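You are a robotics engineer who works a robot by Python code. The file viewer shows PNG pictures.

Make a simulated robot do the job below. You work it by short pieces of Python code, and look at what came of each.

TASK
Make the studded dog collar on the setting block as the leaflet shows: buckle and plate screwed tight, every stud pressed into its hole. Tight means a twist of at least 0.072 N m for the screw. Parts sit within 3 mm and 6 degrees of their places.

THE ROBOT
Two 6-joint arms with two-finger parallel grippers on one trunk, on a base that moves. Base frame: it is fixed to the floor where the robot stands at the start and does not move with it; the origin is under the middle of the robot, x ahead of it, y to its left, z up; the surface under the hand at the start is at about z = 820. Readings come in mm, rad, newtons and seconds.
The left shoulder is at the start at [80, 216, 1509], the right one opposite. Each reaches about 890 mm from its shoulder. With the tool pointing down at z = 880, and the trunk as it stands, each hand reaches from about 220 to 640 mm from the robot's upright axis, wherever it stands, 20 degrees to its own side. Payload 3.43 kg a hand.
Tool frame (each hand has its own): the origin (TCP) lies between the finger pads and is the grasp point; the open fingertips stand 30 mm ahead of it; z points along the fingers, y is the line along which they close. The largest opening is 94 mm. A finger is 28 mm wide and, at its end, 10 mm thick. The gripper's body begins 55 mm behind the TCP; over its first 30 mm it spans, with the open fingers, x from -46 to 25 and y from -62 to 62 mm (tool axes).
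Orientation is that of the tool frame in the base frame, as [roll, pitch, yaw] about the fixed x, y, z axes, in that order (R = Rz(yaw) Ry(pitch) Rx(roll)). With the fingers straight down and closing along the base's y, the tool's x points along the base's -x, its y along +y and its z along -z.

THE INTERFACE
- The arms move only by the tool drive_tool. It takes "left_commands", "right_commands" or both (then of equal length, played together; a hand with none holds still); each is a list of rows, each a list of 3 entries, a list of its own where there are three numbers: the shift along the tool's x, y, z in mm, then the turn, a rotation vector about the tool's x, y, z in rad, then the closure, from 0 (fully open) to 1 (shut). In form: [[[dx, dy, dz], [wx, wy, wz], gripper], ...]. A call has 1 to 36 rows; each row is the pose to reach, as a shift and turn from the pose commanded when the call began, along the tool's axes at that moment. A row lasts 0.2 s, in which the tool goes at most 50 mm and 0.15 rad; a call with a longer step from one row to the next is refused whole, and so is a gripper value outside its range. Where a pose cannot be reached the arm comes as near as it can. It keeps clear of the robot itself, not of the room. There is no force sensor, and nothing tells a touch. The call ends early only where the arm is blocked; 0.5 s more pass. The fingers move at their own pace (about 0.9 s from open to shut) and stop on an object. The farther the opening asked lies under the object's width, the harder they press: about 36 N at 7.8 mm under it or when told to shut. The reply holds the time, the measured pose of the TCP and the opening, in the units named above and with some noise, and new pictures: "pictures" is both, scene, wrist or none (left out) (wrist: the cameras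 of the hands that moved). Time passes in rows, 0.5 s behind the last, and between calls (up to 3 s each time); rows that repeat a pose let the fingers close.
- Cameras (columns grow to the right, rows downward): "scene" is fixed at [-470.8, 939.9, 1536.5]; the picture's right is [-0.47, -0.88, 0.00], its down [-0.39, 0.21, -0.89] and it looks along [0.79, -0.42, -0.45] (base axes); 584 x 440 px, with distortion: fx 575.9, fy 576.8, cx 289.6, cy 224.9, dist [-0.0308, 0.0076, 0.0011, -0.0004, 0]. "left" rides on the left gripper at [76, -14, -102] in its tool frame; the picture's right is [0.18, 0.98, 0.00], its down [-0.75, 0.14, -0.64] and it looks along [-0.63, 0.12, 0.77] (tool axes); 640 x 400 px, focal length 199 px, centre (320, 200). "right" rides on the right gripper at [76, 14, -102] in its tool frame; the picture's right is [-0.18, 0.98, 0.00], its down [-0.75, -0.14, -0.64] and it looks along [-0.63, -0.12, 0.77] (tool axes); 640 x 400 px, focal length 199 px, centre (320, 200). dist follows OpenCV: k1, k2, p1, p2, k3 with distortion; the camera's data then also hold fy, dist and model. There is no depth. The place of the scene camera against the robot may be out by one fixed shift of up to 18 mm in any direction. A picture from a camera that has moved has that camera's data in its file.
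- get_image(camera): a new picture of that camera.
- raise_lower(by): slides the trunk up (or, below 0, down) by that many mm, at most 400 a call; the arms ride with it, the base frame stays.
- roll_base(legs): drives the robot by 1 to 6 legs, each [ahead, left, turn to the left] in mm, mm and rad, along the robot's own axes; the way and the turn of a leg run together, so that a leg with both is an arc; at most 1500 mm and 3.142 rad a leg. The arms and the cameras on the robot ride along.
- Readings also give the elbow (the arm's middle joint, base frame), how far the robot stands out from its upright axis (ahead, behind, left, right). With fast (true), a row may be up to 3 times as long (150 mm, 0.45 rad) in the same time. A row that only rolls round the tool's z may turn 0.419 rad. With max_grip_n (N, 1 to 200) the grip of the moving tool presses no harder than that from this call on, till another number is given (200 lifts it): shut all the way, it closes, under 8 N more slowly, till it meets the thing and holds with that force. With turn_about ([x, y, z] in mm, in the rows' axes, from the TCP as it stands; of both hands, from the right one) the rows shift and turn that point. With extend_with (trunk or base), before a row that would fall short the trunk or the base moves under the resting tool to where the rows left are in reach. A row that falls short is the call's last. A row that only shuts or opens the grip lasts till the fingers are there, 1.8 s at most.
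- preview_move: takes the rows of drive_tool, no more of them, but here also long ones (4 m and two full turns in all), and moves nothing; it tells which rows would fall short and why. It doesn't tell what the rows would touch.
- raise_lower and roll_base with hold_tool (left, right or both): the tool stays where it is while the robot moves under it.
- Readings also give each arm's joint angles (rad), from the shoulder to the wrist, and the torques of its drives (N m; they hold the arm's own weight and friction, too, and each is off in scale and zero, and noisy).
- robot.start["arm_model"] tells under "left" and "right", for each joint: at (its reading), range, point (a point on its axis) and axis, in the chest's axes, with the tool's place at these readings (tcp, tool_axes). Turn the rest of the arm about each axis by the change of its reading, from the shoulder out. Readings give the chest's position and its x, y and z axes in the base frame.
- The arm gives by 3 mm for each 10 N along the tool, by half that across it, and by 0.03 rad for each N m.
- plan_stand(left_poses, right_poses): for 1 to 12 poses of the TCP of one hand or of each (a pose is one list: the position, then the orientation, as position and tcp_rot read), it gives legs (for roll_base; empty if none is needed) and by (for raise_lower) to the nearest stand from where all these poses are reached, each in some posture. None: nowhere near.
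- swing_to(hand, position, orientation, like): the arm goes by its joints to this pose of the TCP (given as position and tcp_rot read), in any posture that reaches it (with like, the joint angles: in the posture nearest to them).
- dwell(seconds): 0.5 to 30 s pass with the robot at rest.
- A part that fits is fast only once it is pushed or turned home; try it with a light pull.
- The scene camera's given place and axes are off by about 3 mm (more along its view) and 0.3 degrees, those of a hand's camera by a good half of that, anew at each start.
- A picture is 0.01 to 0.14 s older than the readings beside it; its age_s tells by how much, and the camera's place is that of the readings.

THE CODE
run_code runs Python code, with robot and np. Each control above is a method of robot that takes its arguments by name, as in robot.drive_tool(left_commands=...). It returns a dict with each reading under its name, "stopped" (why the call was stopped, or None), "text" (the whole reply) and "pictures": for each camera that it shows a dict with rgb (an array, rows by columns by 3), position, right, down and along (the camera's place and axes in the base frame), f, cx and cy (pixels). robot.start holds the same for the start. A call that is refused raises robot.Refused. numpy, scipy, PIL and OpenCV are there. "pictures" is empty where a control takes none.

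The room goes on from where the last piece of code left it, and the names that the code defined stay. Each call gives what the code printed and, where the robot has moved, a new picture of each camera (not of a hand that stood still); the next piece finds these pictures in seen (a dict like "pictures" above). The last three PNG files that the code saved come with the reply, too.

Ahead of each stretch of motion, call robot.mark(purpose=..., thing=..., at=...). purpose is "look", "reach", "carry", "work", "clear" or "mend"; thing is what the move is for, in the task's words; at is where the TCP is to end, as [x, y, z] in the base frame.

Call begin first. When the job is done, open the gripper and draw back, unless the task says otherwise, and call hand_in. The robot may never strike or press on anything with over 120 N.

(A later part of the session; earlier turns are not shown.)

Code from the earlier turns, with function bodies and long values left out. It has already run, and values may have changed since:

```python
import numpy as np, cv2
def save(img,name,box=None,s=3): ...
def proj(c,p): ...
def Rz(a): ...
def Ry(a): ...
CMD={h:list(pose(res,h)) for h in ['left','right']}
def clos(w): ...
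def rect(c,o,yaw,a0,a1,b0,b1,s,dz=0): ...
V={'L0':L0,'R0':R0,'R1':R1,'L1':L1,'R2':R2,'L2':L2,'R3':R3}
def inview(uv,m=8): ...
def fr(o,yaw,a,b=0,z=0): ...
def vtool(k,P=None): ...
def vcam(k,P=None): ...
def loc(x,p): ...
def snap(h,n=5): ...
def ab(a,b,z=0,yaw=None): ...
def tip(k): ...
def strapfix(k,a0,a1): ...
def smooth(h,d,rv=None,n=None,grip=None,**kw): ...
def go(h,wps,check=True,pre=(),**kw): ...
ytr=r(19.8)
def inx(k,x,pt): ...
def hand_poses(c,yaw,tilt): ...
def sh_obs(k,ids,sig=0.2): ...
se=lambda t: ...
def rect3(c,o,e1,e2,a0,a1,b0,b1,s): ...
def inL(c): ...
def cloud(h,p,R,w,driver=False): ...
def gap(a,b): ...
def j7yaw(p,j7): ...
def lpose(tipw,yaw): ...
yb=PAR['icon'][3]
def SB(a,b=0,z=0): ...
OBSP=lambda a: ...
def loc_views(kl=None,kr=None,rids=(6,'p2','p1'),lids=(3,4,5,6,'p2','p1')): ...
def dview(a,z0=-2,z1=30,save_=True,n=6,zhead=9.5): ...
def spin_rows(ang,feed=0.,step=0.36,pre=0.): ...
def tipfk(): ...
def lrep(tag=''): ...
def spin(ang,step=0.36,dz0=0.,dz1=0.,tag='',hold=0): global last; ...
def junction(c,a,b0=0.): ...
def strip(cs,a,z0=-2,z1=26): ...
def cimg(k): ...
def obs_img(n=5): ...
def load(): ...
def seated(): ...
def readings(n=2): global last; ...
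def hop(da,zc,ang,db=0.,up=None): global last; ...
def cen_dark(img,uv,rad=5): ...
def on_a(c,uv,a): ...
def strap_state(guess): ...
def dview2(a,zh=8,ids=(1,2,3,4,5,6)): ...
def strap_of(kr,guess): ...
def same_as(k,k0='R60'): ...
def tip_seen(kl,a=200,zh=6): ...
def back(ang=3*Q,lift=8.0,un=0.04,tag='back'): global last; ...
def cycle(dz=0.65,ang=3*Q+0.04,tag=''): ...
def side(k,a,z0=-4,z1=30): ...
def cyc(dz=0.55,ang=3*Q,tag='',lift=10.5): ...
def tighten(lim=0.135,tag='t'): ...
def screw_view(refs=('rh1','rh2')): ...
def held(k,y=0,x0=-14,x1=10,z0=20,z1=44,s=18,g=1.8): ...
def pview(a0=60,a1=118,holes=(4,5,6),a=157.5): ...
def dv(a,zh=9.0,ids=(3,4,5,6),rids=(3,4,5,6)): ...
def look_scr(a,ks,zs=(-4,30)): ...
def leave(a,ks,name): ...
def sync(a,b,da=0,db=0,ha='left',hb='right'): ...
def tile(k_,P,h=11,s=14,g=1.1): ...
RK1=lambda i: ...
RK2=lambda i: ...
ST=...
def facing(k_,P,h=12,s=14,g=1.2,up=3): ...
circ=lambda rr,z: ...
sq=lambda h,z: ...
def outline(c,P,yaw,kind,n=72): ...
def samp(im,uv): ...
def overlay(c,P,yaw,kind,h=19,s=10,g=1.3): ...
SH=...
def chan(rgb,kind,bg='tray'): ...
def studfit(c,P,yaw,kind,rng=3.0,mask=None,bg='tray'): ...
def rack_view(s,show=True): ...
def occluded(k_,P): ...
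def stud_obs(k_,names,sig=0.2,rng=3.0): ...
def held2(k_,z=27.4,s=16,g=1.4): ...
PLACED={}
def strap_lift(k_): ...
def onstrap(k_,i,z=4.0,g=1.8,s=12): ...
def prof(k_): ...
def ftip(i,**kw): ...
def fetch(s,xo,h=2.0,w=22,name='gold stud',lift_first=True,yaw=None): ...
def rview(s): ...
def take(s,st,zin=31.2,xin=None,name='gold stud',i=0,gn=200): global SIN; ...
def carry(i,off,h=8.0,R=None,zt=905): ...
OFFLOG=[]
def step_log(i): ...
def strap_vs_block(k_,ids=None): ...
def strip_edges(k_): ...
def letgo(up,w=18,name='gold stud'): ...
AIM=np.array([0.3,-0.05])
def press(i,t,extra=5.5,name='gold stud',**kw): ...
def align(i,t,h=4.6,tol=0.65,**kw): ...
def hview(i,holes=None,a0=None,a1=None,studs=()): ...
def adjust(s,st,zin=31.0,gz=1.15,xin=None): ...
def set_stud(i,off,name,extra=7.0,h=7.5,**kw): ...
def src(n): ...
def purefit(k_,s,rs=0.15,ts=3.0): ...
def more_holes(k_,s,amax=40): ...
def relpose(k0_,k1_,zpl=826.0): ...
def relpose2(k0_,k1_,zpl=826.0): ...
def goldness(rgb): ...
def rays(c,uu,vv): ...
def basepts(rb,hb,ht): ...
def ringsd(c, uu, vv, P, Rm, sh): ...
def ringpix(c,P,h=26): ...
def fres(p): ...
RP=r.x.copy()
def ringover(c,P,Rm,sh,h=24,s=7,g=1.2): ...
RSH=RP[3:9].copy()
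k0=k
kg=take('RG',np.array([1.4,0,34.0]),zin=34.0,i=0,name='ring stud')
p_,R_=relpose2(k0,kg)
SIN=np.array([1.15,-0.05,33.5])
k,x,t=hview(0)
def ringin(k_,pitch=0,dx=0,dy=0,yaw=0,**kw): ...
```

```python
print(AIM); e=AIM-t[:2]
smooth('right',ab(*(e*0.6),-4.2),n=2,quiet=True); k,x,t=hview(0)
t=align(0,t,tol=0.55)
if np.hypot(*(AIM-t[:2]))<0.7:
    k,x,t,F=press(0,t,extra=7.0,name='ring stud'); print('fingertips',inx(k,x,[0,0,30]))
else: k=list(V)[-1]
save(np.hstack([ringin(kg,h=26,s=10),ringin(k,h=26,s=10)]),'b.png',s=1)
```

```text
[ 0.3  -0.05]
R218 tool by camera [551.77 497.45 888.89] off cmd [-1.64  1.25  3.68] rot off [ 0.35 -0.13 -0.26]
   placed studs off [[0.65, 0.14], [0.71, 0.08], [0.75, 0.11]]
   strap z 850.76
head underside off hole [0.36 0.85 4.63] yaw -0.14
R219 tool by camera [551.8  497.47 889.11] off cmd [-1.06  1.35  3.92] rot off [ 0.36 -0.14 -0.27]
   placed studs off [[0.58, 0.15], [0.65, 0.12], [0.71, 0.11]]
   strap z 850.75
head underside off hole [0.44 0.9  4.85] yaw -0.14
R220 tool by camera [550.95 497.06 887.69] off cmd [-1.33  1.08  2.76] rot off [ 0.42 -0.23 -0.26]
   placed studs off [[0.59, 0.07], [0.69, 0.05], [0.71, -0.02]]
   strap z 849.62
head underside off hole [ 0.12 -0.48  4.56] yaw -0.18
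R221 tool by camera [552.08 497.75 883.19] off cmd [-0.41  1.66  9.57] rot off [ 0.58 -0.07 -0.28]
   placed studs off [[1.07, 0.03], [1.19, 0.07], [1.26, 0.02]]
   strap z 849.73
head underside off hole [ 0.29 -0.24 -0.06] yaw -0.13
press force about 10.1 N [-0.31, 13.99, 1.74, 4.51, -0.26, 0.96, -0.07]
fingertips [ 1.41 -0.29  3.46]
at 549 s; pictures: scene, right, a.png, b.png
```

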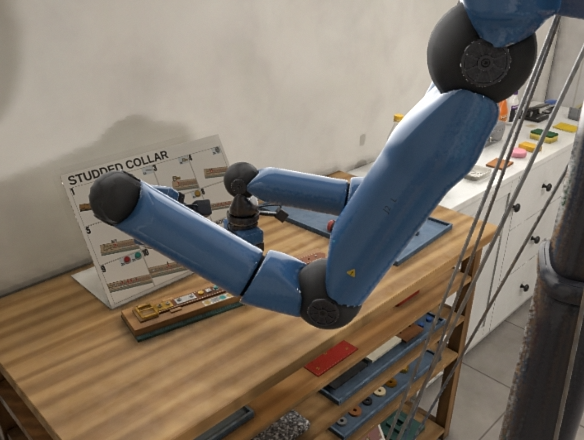

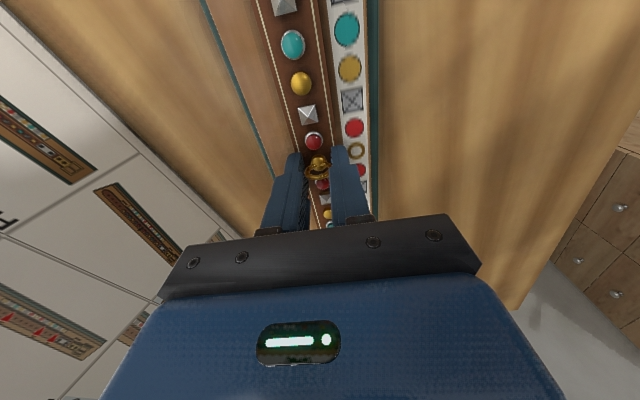

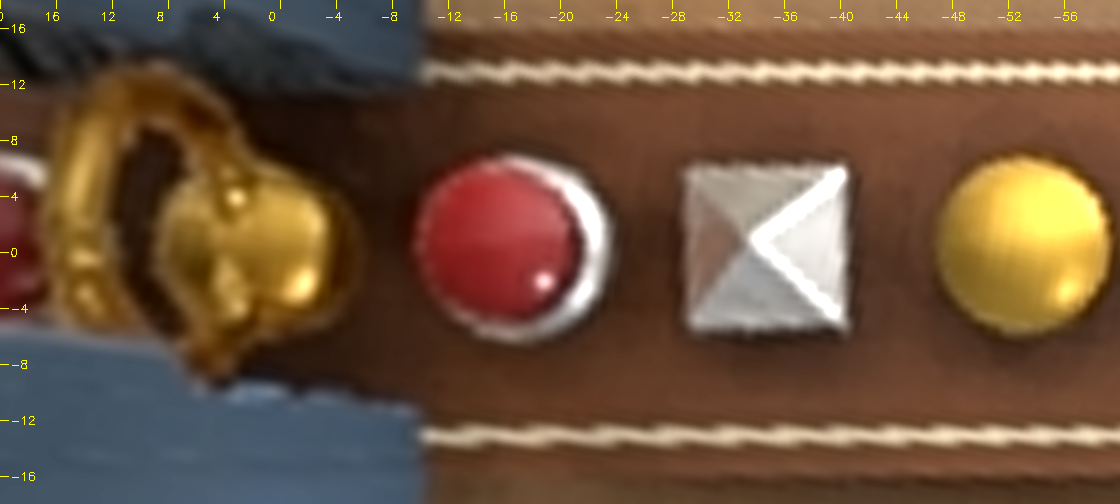

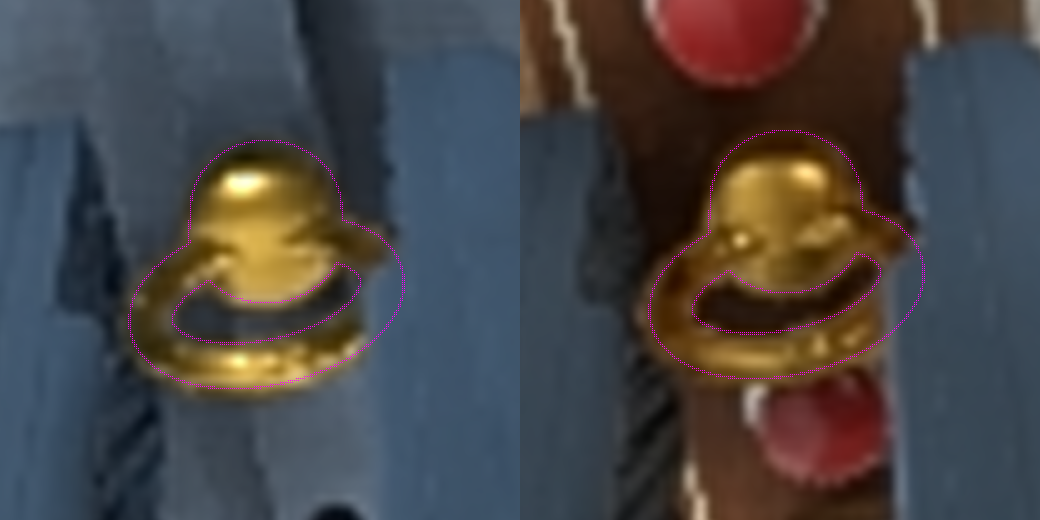

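```python
letgo(5.6,w=34,name='ring stud'); PLACED[0]='RG'
p0,R0_=CMD['right']; end=SB(-10,0,0)+[-12,0,0]; end[2]=1000
robot.mark(purpose='clear',thing='ring stud',at=[float(v) for v in end])
go('right',[(np.r_[p0[:2],925],None,clos(50)),(end,None,clos(80))],blend=20)
k=snap('right'); c=vcam(k)
im,A,Bm,_=rect(c,SB(0,0,2),yb,-115,150,-36,28,5); save((im*1.3).clip(0,255),'a.png',s=1)
kl=snap('left'); save(V[kl]['rgb'],'b.png',s=1.6)
```

```text
lean [0, 0, 2, 6, 8]
right fk [ 539.73  485.42 1003.37] -cmd [-1.08 -0.87  3.37] read-fk [-0.33 -0.12 -1.07] rot [ 0.27 -0.14 -0.2 ] dq [-1.  -2.5  0.  14.4  0.  -6.6  4.5] open 79.9 tq [-0.06, 17.24, 2.02, 7.12, -0.02, 0.57, -0.08] cz 1423.7 t 551.2
R222 tool by camera [ 538.66  485.43 1001.83] off cmd [-2.15 -0.86  1.83] rot off [ 0.24 -0.18 -0.22]
L26 tool by camera [ 405.79  677.97 1086.15] off cmd [ 0.79 -2.03  1.15] rot off [-0.01  0.14  0.16]
at 551 s; pictures: scene, right, a.png, b.png
```

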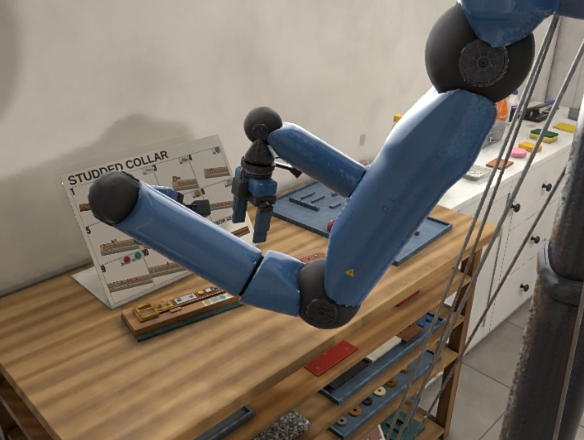

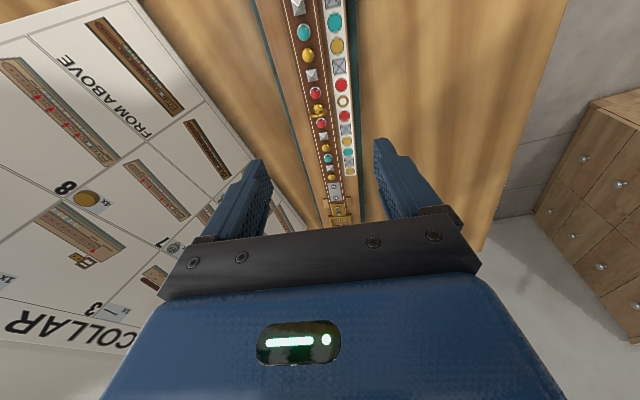

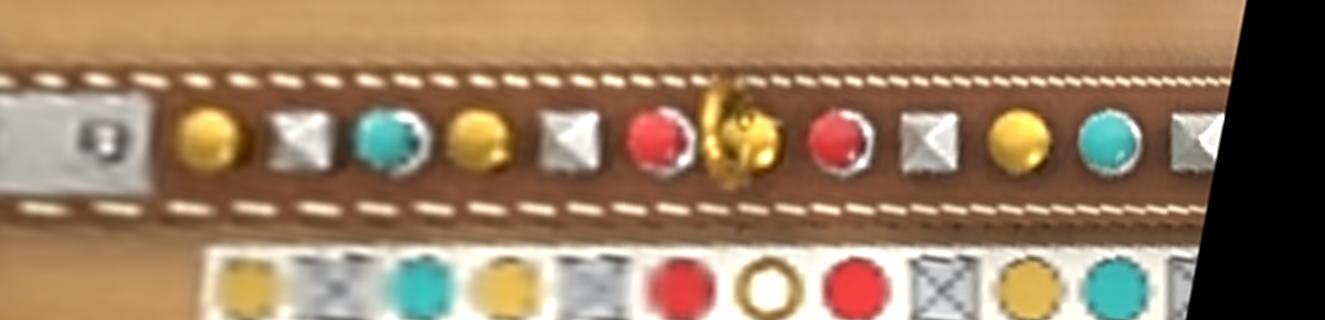

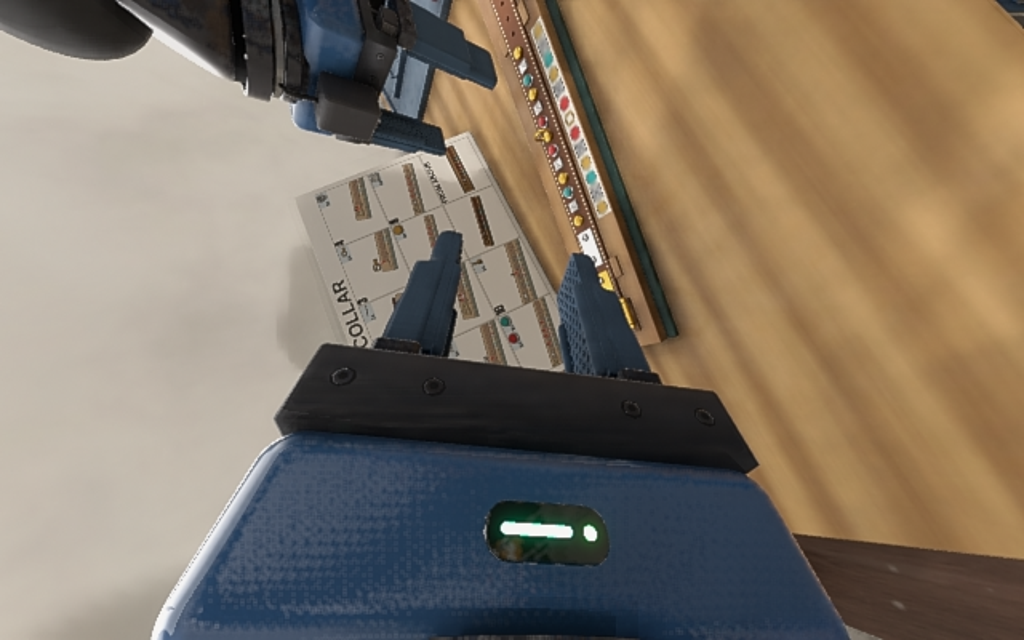

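```python
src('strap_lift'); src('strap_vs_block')
for kk in ['R194','R214','R221']:
    try: print(kk,'lift',strap_lift(kk))
    except Exception as ex: print(kk,ex)
x=strapfix(k,-80,40); print('strap',x[:3],np.degrees(x[3])); c=vcam(k)
offs={j:loc(x,studfit(c,fr(x[:3],x[3],j*17.9),x[3],PLACED[j],bg='strap'))[:2]-[j*17.9,0] for j in sorted(PLACED) if PLACED[j] in SH and inview(proj(c,SB(j*17.9,0,3)),12)}
print({j:v.round(2).tolist() for j,v in offs.items()})
da=np.mean([offs[j][0] for j in (-2,-1,2)])
a1=ringover(c,fr(x[:3],x[3],da),Rz(x[3]),RSH,h=20,s=12)
cl=vcam(kl); a2=ringover(cl,SB(0,0,0),Rz(x[3]),RSH,h=20,s=12)
save(np.hstack([a1,a2]),'a.png',s=1)
im1=rect(cl,SB(0,0,2),yb,-200,230,-50,35,3.2)[0]; im2=rect(c,SB(0,0,2),yb,-200,230,-50,35,3.2)[0]
save((np.vstack([im1,im2])*1.2).clip(0,255),'b.png',s=1)
sc=robot.get_image(camera='scene'); sc=sc['pictures']['scene'] if 'pictures' in sc else sc
save(sc['rgb'],'c.png',box=(100,160,470,350),s=3.4)
```

```text
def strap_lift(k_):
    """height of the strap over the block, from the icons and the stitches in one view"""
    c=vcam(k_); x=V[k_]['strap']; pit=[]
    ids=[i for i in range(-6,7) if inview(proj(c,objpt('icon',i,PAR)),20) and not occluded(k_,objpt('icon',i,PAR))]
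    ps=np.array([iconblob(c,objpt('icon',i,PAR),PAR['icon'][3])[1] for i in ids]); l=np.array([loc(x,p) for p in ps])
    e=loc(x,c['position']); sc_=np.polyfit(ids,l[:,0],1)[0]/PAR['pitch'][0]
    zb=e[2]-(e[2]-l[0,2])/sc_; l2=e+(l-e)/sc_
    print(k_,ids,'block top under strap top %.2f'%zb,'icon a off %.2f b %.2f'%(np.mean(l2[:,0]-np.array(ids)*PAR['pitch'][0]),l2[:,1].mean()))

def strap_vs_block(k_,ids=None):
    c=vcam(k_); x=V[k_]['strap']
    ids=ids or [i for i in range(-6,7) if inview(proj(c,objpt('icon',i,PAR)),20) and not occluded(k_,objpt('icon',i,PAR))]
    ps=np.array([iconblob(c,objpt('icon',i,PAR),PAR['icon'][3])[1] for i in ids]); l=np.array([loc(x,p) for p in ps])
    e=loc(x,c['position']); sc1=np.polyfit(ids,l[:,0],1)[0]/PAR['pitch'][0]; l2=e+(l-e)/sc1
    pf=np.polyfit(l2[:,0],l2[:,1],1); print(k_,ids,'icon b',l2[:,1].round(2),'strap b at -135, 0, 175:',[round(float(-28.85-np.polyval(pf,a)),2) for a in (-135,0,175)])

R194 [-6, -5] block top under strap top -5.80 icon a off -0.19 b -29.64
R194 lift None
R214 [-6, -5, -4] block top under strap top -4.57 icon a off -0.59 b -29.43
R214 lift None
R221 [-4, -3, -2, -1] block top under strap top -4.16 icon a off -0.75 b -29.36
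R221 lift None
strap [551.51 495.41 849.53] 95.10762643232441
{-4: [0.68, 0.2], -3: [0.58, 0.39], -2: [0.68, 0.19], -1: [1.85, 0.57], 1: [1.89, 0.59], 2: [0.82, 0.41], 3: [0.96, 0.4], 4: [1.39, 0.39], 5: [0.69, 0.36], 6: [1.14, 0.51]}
at 551 s; pictures: a.png, b.png, c.png
```

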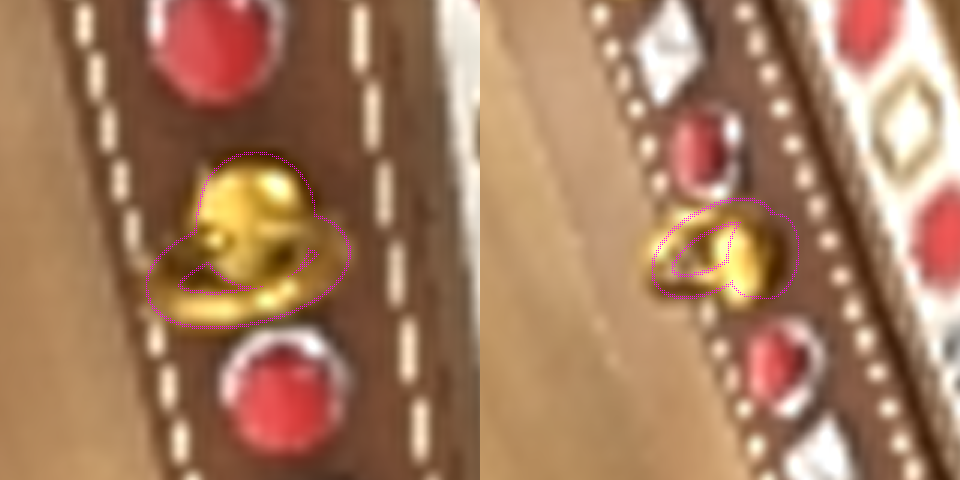

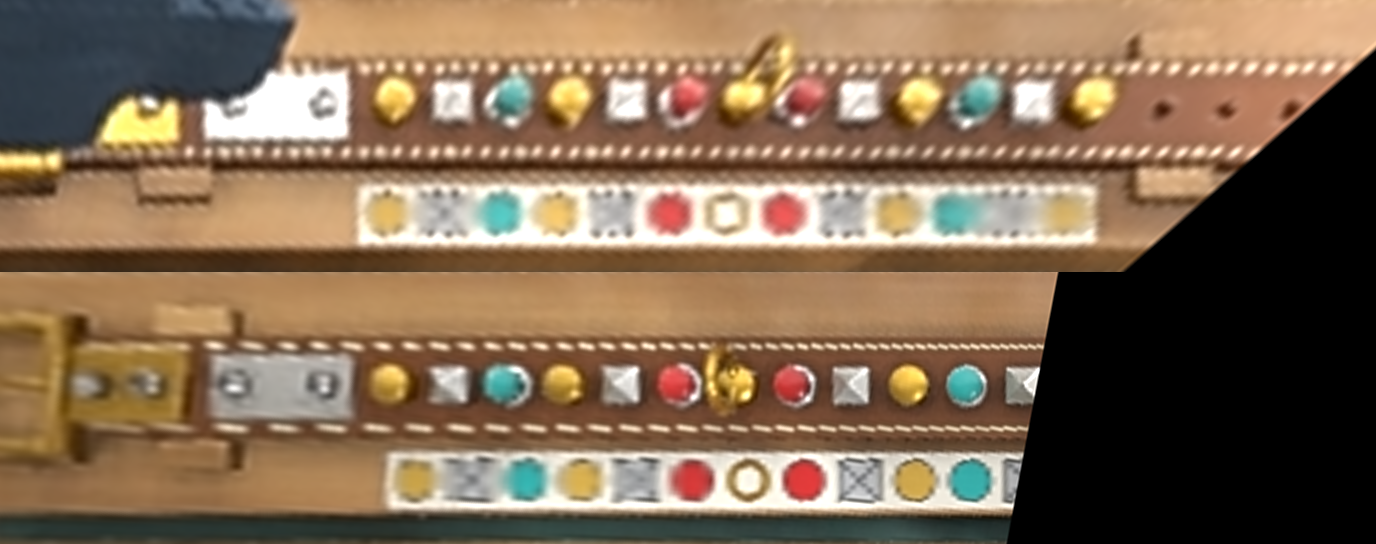

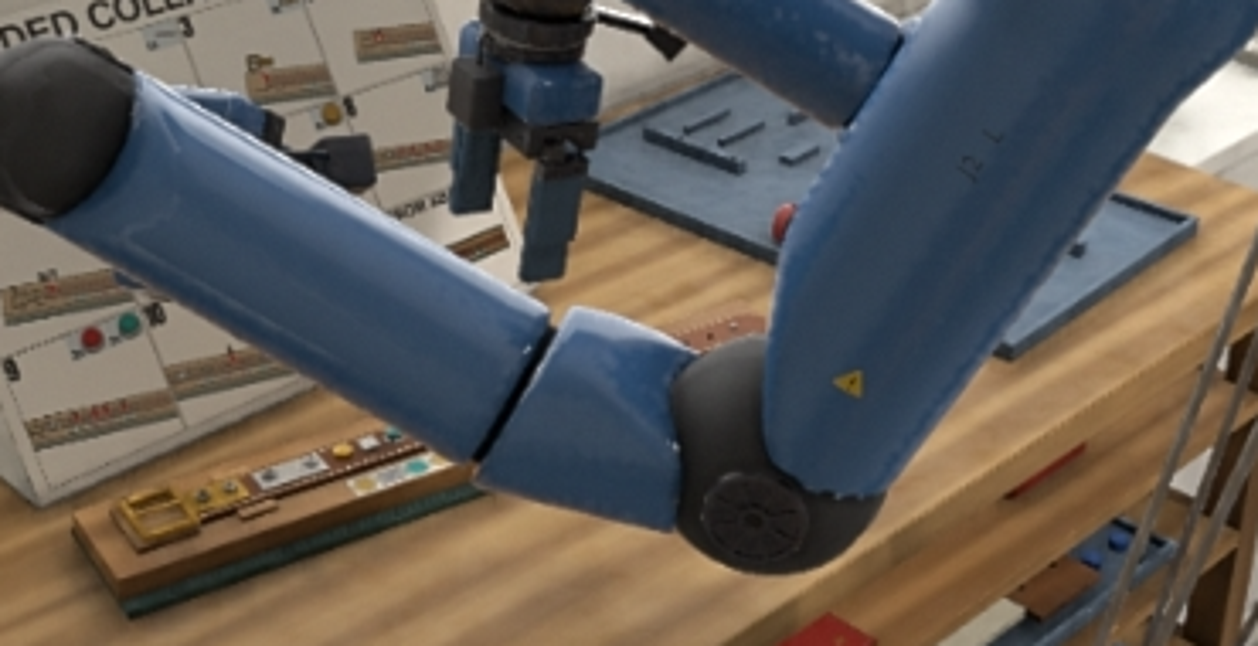

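```python
V[k]['strap']=x; strap_lift(k); strap_vs_block(k)
xl=strapfix(kl,-100,100); V[kl]['strap']=xl; print('left view strap',xl[:3],np.degrees(xl[3]))
print({j:(PLACED[j],(loc(xl,studfit(cl,fr(xl[:3],xl[3],j*17.9),xl[3],PLACED[j],bg='strap'))[:2]-[j*17.9,0]).round(1).tolist()) for j in sorted(PLACED) if PLACED[j] in SH})
dl=np.mean([loc(xl,studfit(cl,fr(xl[:3],xl[3],j*17.9),xl[3],'G',bg='strap'))[0]-j*17.9 for j in (-3,3)])
row=[overlay(cl,fr(xl[:3],xl[3],j*17.9+dl),xl[3],PLACED[j],h=9,s=14) for j in (4,1,-1,-4)]
row2=[overlay(c,fr(x[:3],x[3],j*17.9+0.7),x[3],PLACED[j],h=9,s=14) for j in (4,1,-1,-4)]
save(np.vstack([np.hstack(row),np.hstack(row2)]),'a.png',s=1)
save(ringover(cl,fr(xl[:3],xl[3],dl),Rz(xl[3]),RSH,h=16,s=14),'b.png',s=1)
```

```text
R222 [-4, -3, -2, -1, 0, 1, 2, 3, 4, 5, 6] block top under strap top -5.25 icon a off 0.16 b -29.19
R222 [-4, -3, -2, -1, 0, 1, 2, 3, 4, 5, 6] icon b [-29.26 -29.24 -29.3  -29.21 -28.49 -29.3  -29.25 -29.26 -29.32 -29.18 -29.29] strap b at -135, 0, 175: [0.28, 0.33, 0.4]
left view strap [553.7 495.6 833.8] 94.9737065211847
{-6: ('G', [-3.4, -0.2]), -5: ('P', [2.0, 1.2]), -4: ('T', [1.5, -3.0]), -3: ('G', [-3.6, -0.6]), -2: ('P', [1.3, 0.5]), -1: ('R', [-1.6, -1.5]), 1: ('R', [3.1, -1.0]), 2: ('P', [4.9, -0.1]), 3: ('G', [0.1, -1.0]), 4: ('T', [3.9, -3.8]), 5: ('P', [3.9, -0.5]), 6: ('G', [2.7, -1.3])}
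at 551 s; pictures: a.png, b.png
```

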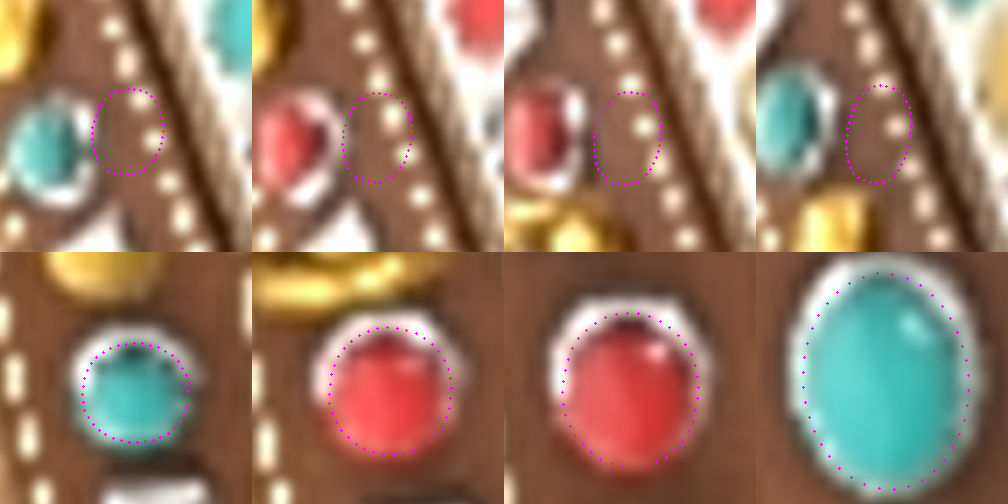

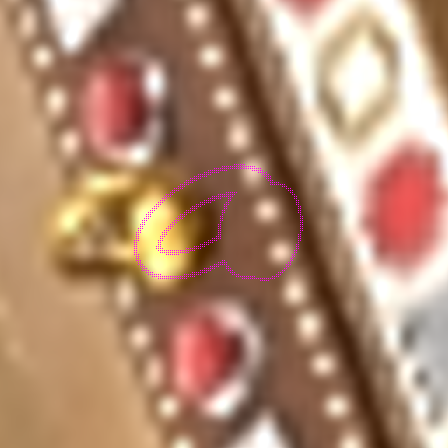

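```python
xl=np.r_[SB(0,0,0),yb]
o={j:loc(xl,studfit(cl,fr(xl[:3],xl[3],j*17.9),xl[3],PLACED[j],bg='strap'))[:2]-[j*17.9,0] for j in sorted(PLACED) if PLACED[j] in SH}
m=np.median(np.array(list(o.values())),0); print('common shift',m.round(2)); print({j:(PLACED[j],(v-m).round(1).tolist()) for j,v in o.items()})
row=[overlay(cl,fr(xl[:3],xl[3],j*17.9+m[0],m[1]),xl[3],PLACED[j],h=8,s=12) for j in sorted(o)]
save(np.vstack([np.hstack(row[:6]),np.hstack(row[6:])]),'a.png',s=1)
save(ringover(cl,fr(xl[:3],xl[3],m[0],m[1]),Rz(xl[3]),RSH,h=16,s=14),'b.png',s=1)
```

```text
common shift [-1.8   2.91]
{-6: ('G', [-0.6, 0.0]), -5: ('P', [-0.5, -0.7]), -4: ('T', [-0.5, -0.0]), -3: ('G', [-0.1, -0.1]), -2: ('P', [0.1, -0.4]), -1: ('R', [-1.3, 1.1]), 1: ('R', [-0.3, 1.4]), 2: ('P', [1.0, -0.3]), 3: ('G', [0.8, 0.3]), 4: ('T', [1.1, 0.4]), 5: ('P', [1.4, -0.3]), 6: ('G', [1.5, 0.1])}
at 551 s; pictures: a.png, b.png
```

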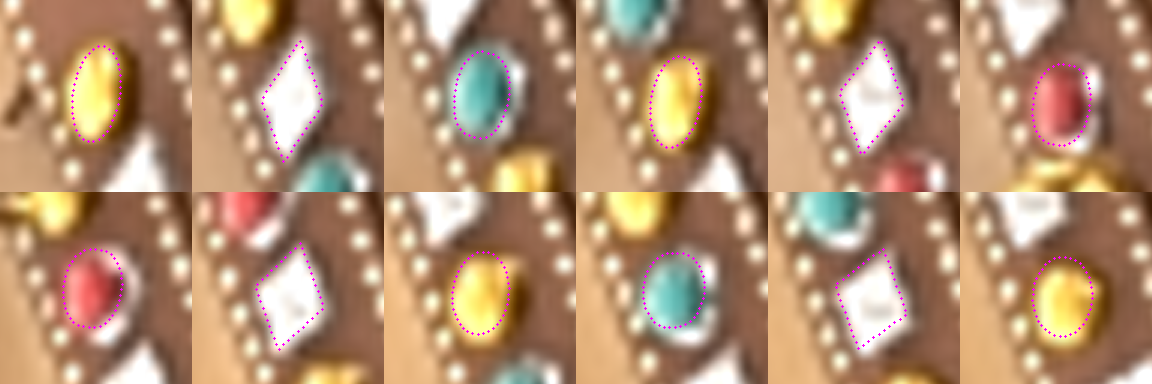

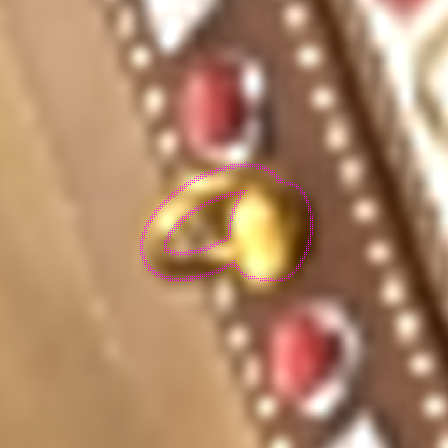

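Request:
hand_in()

```text
Handed in.
```

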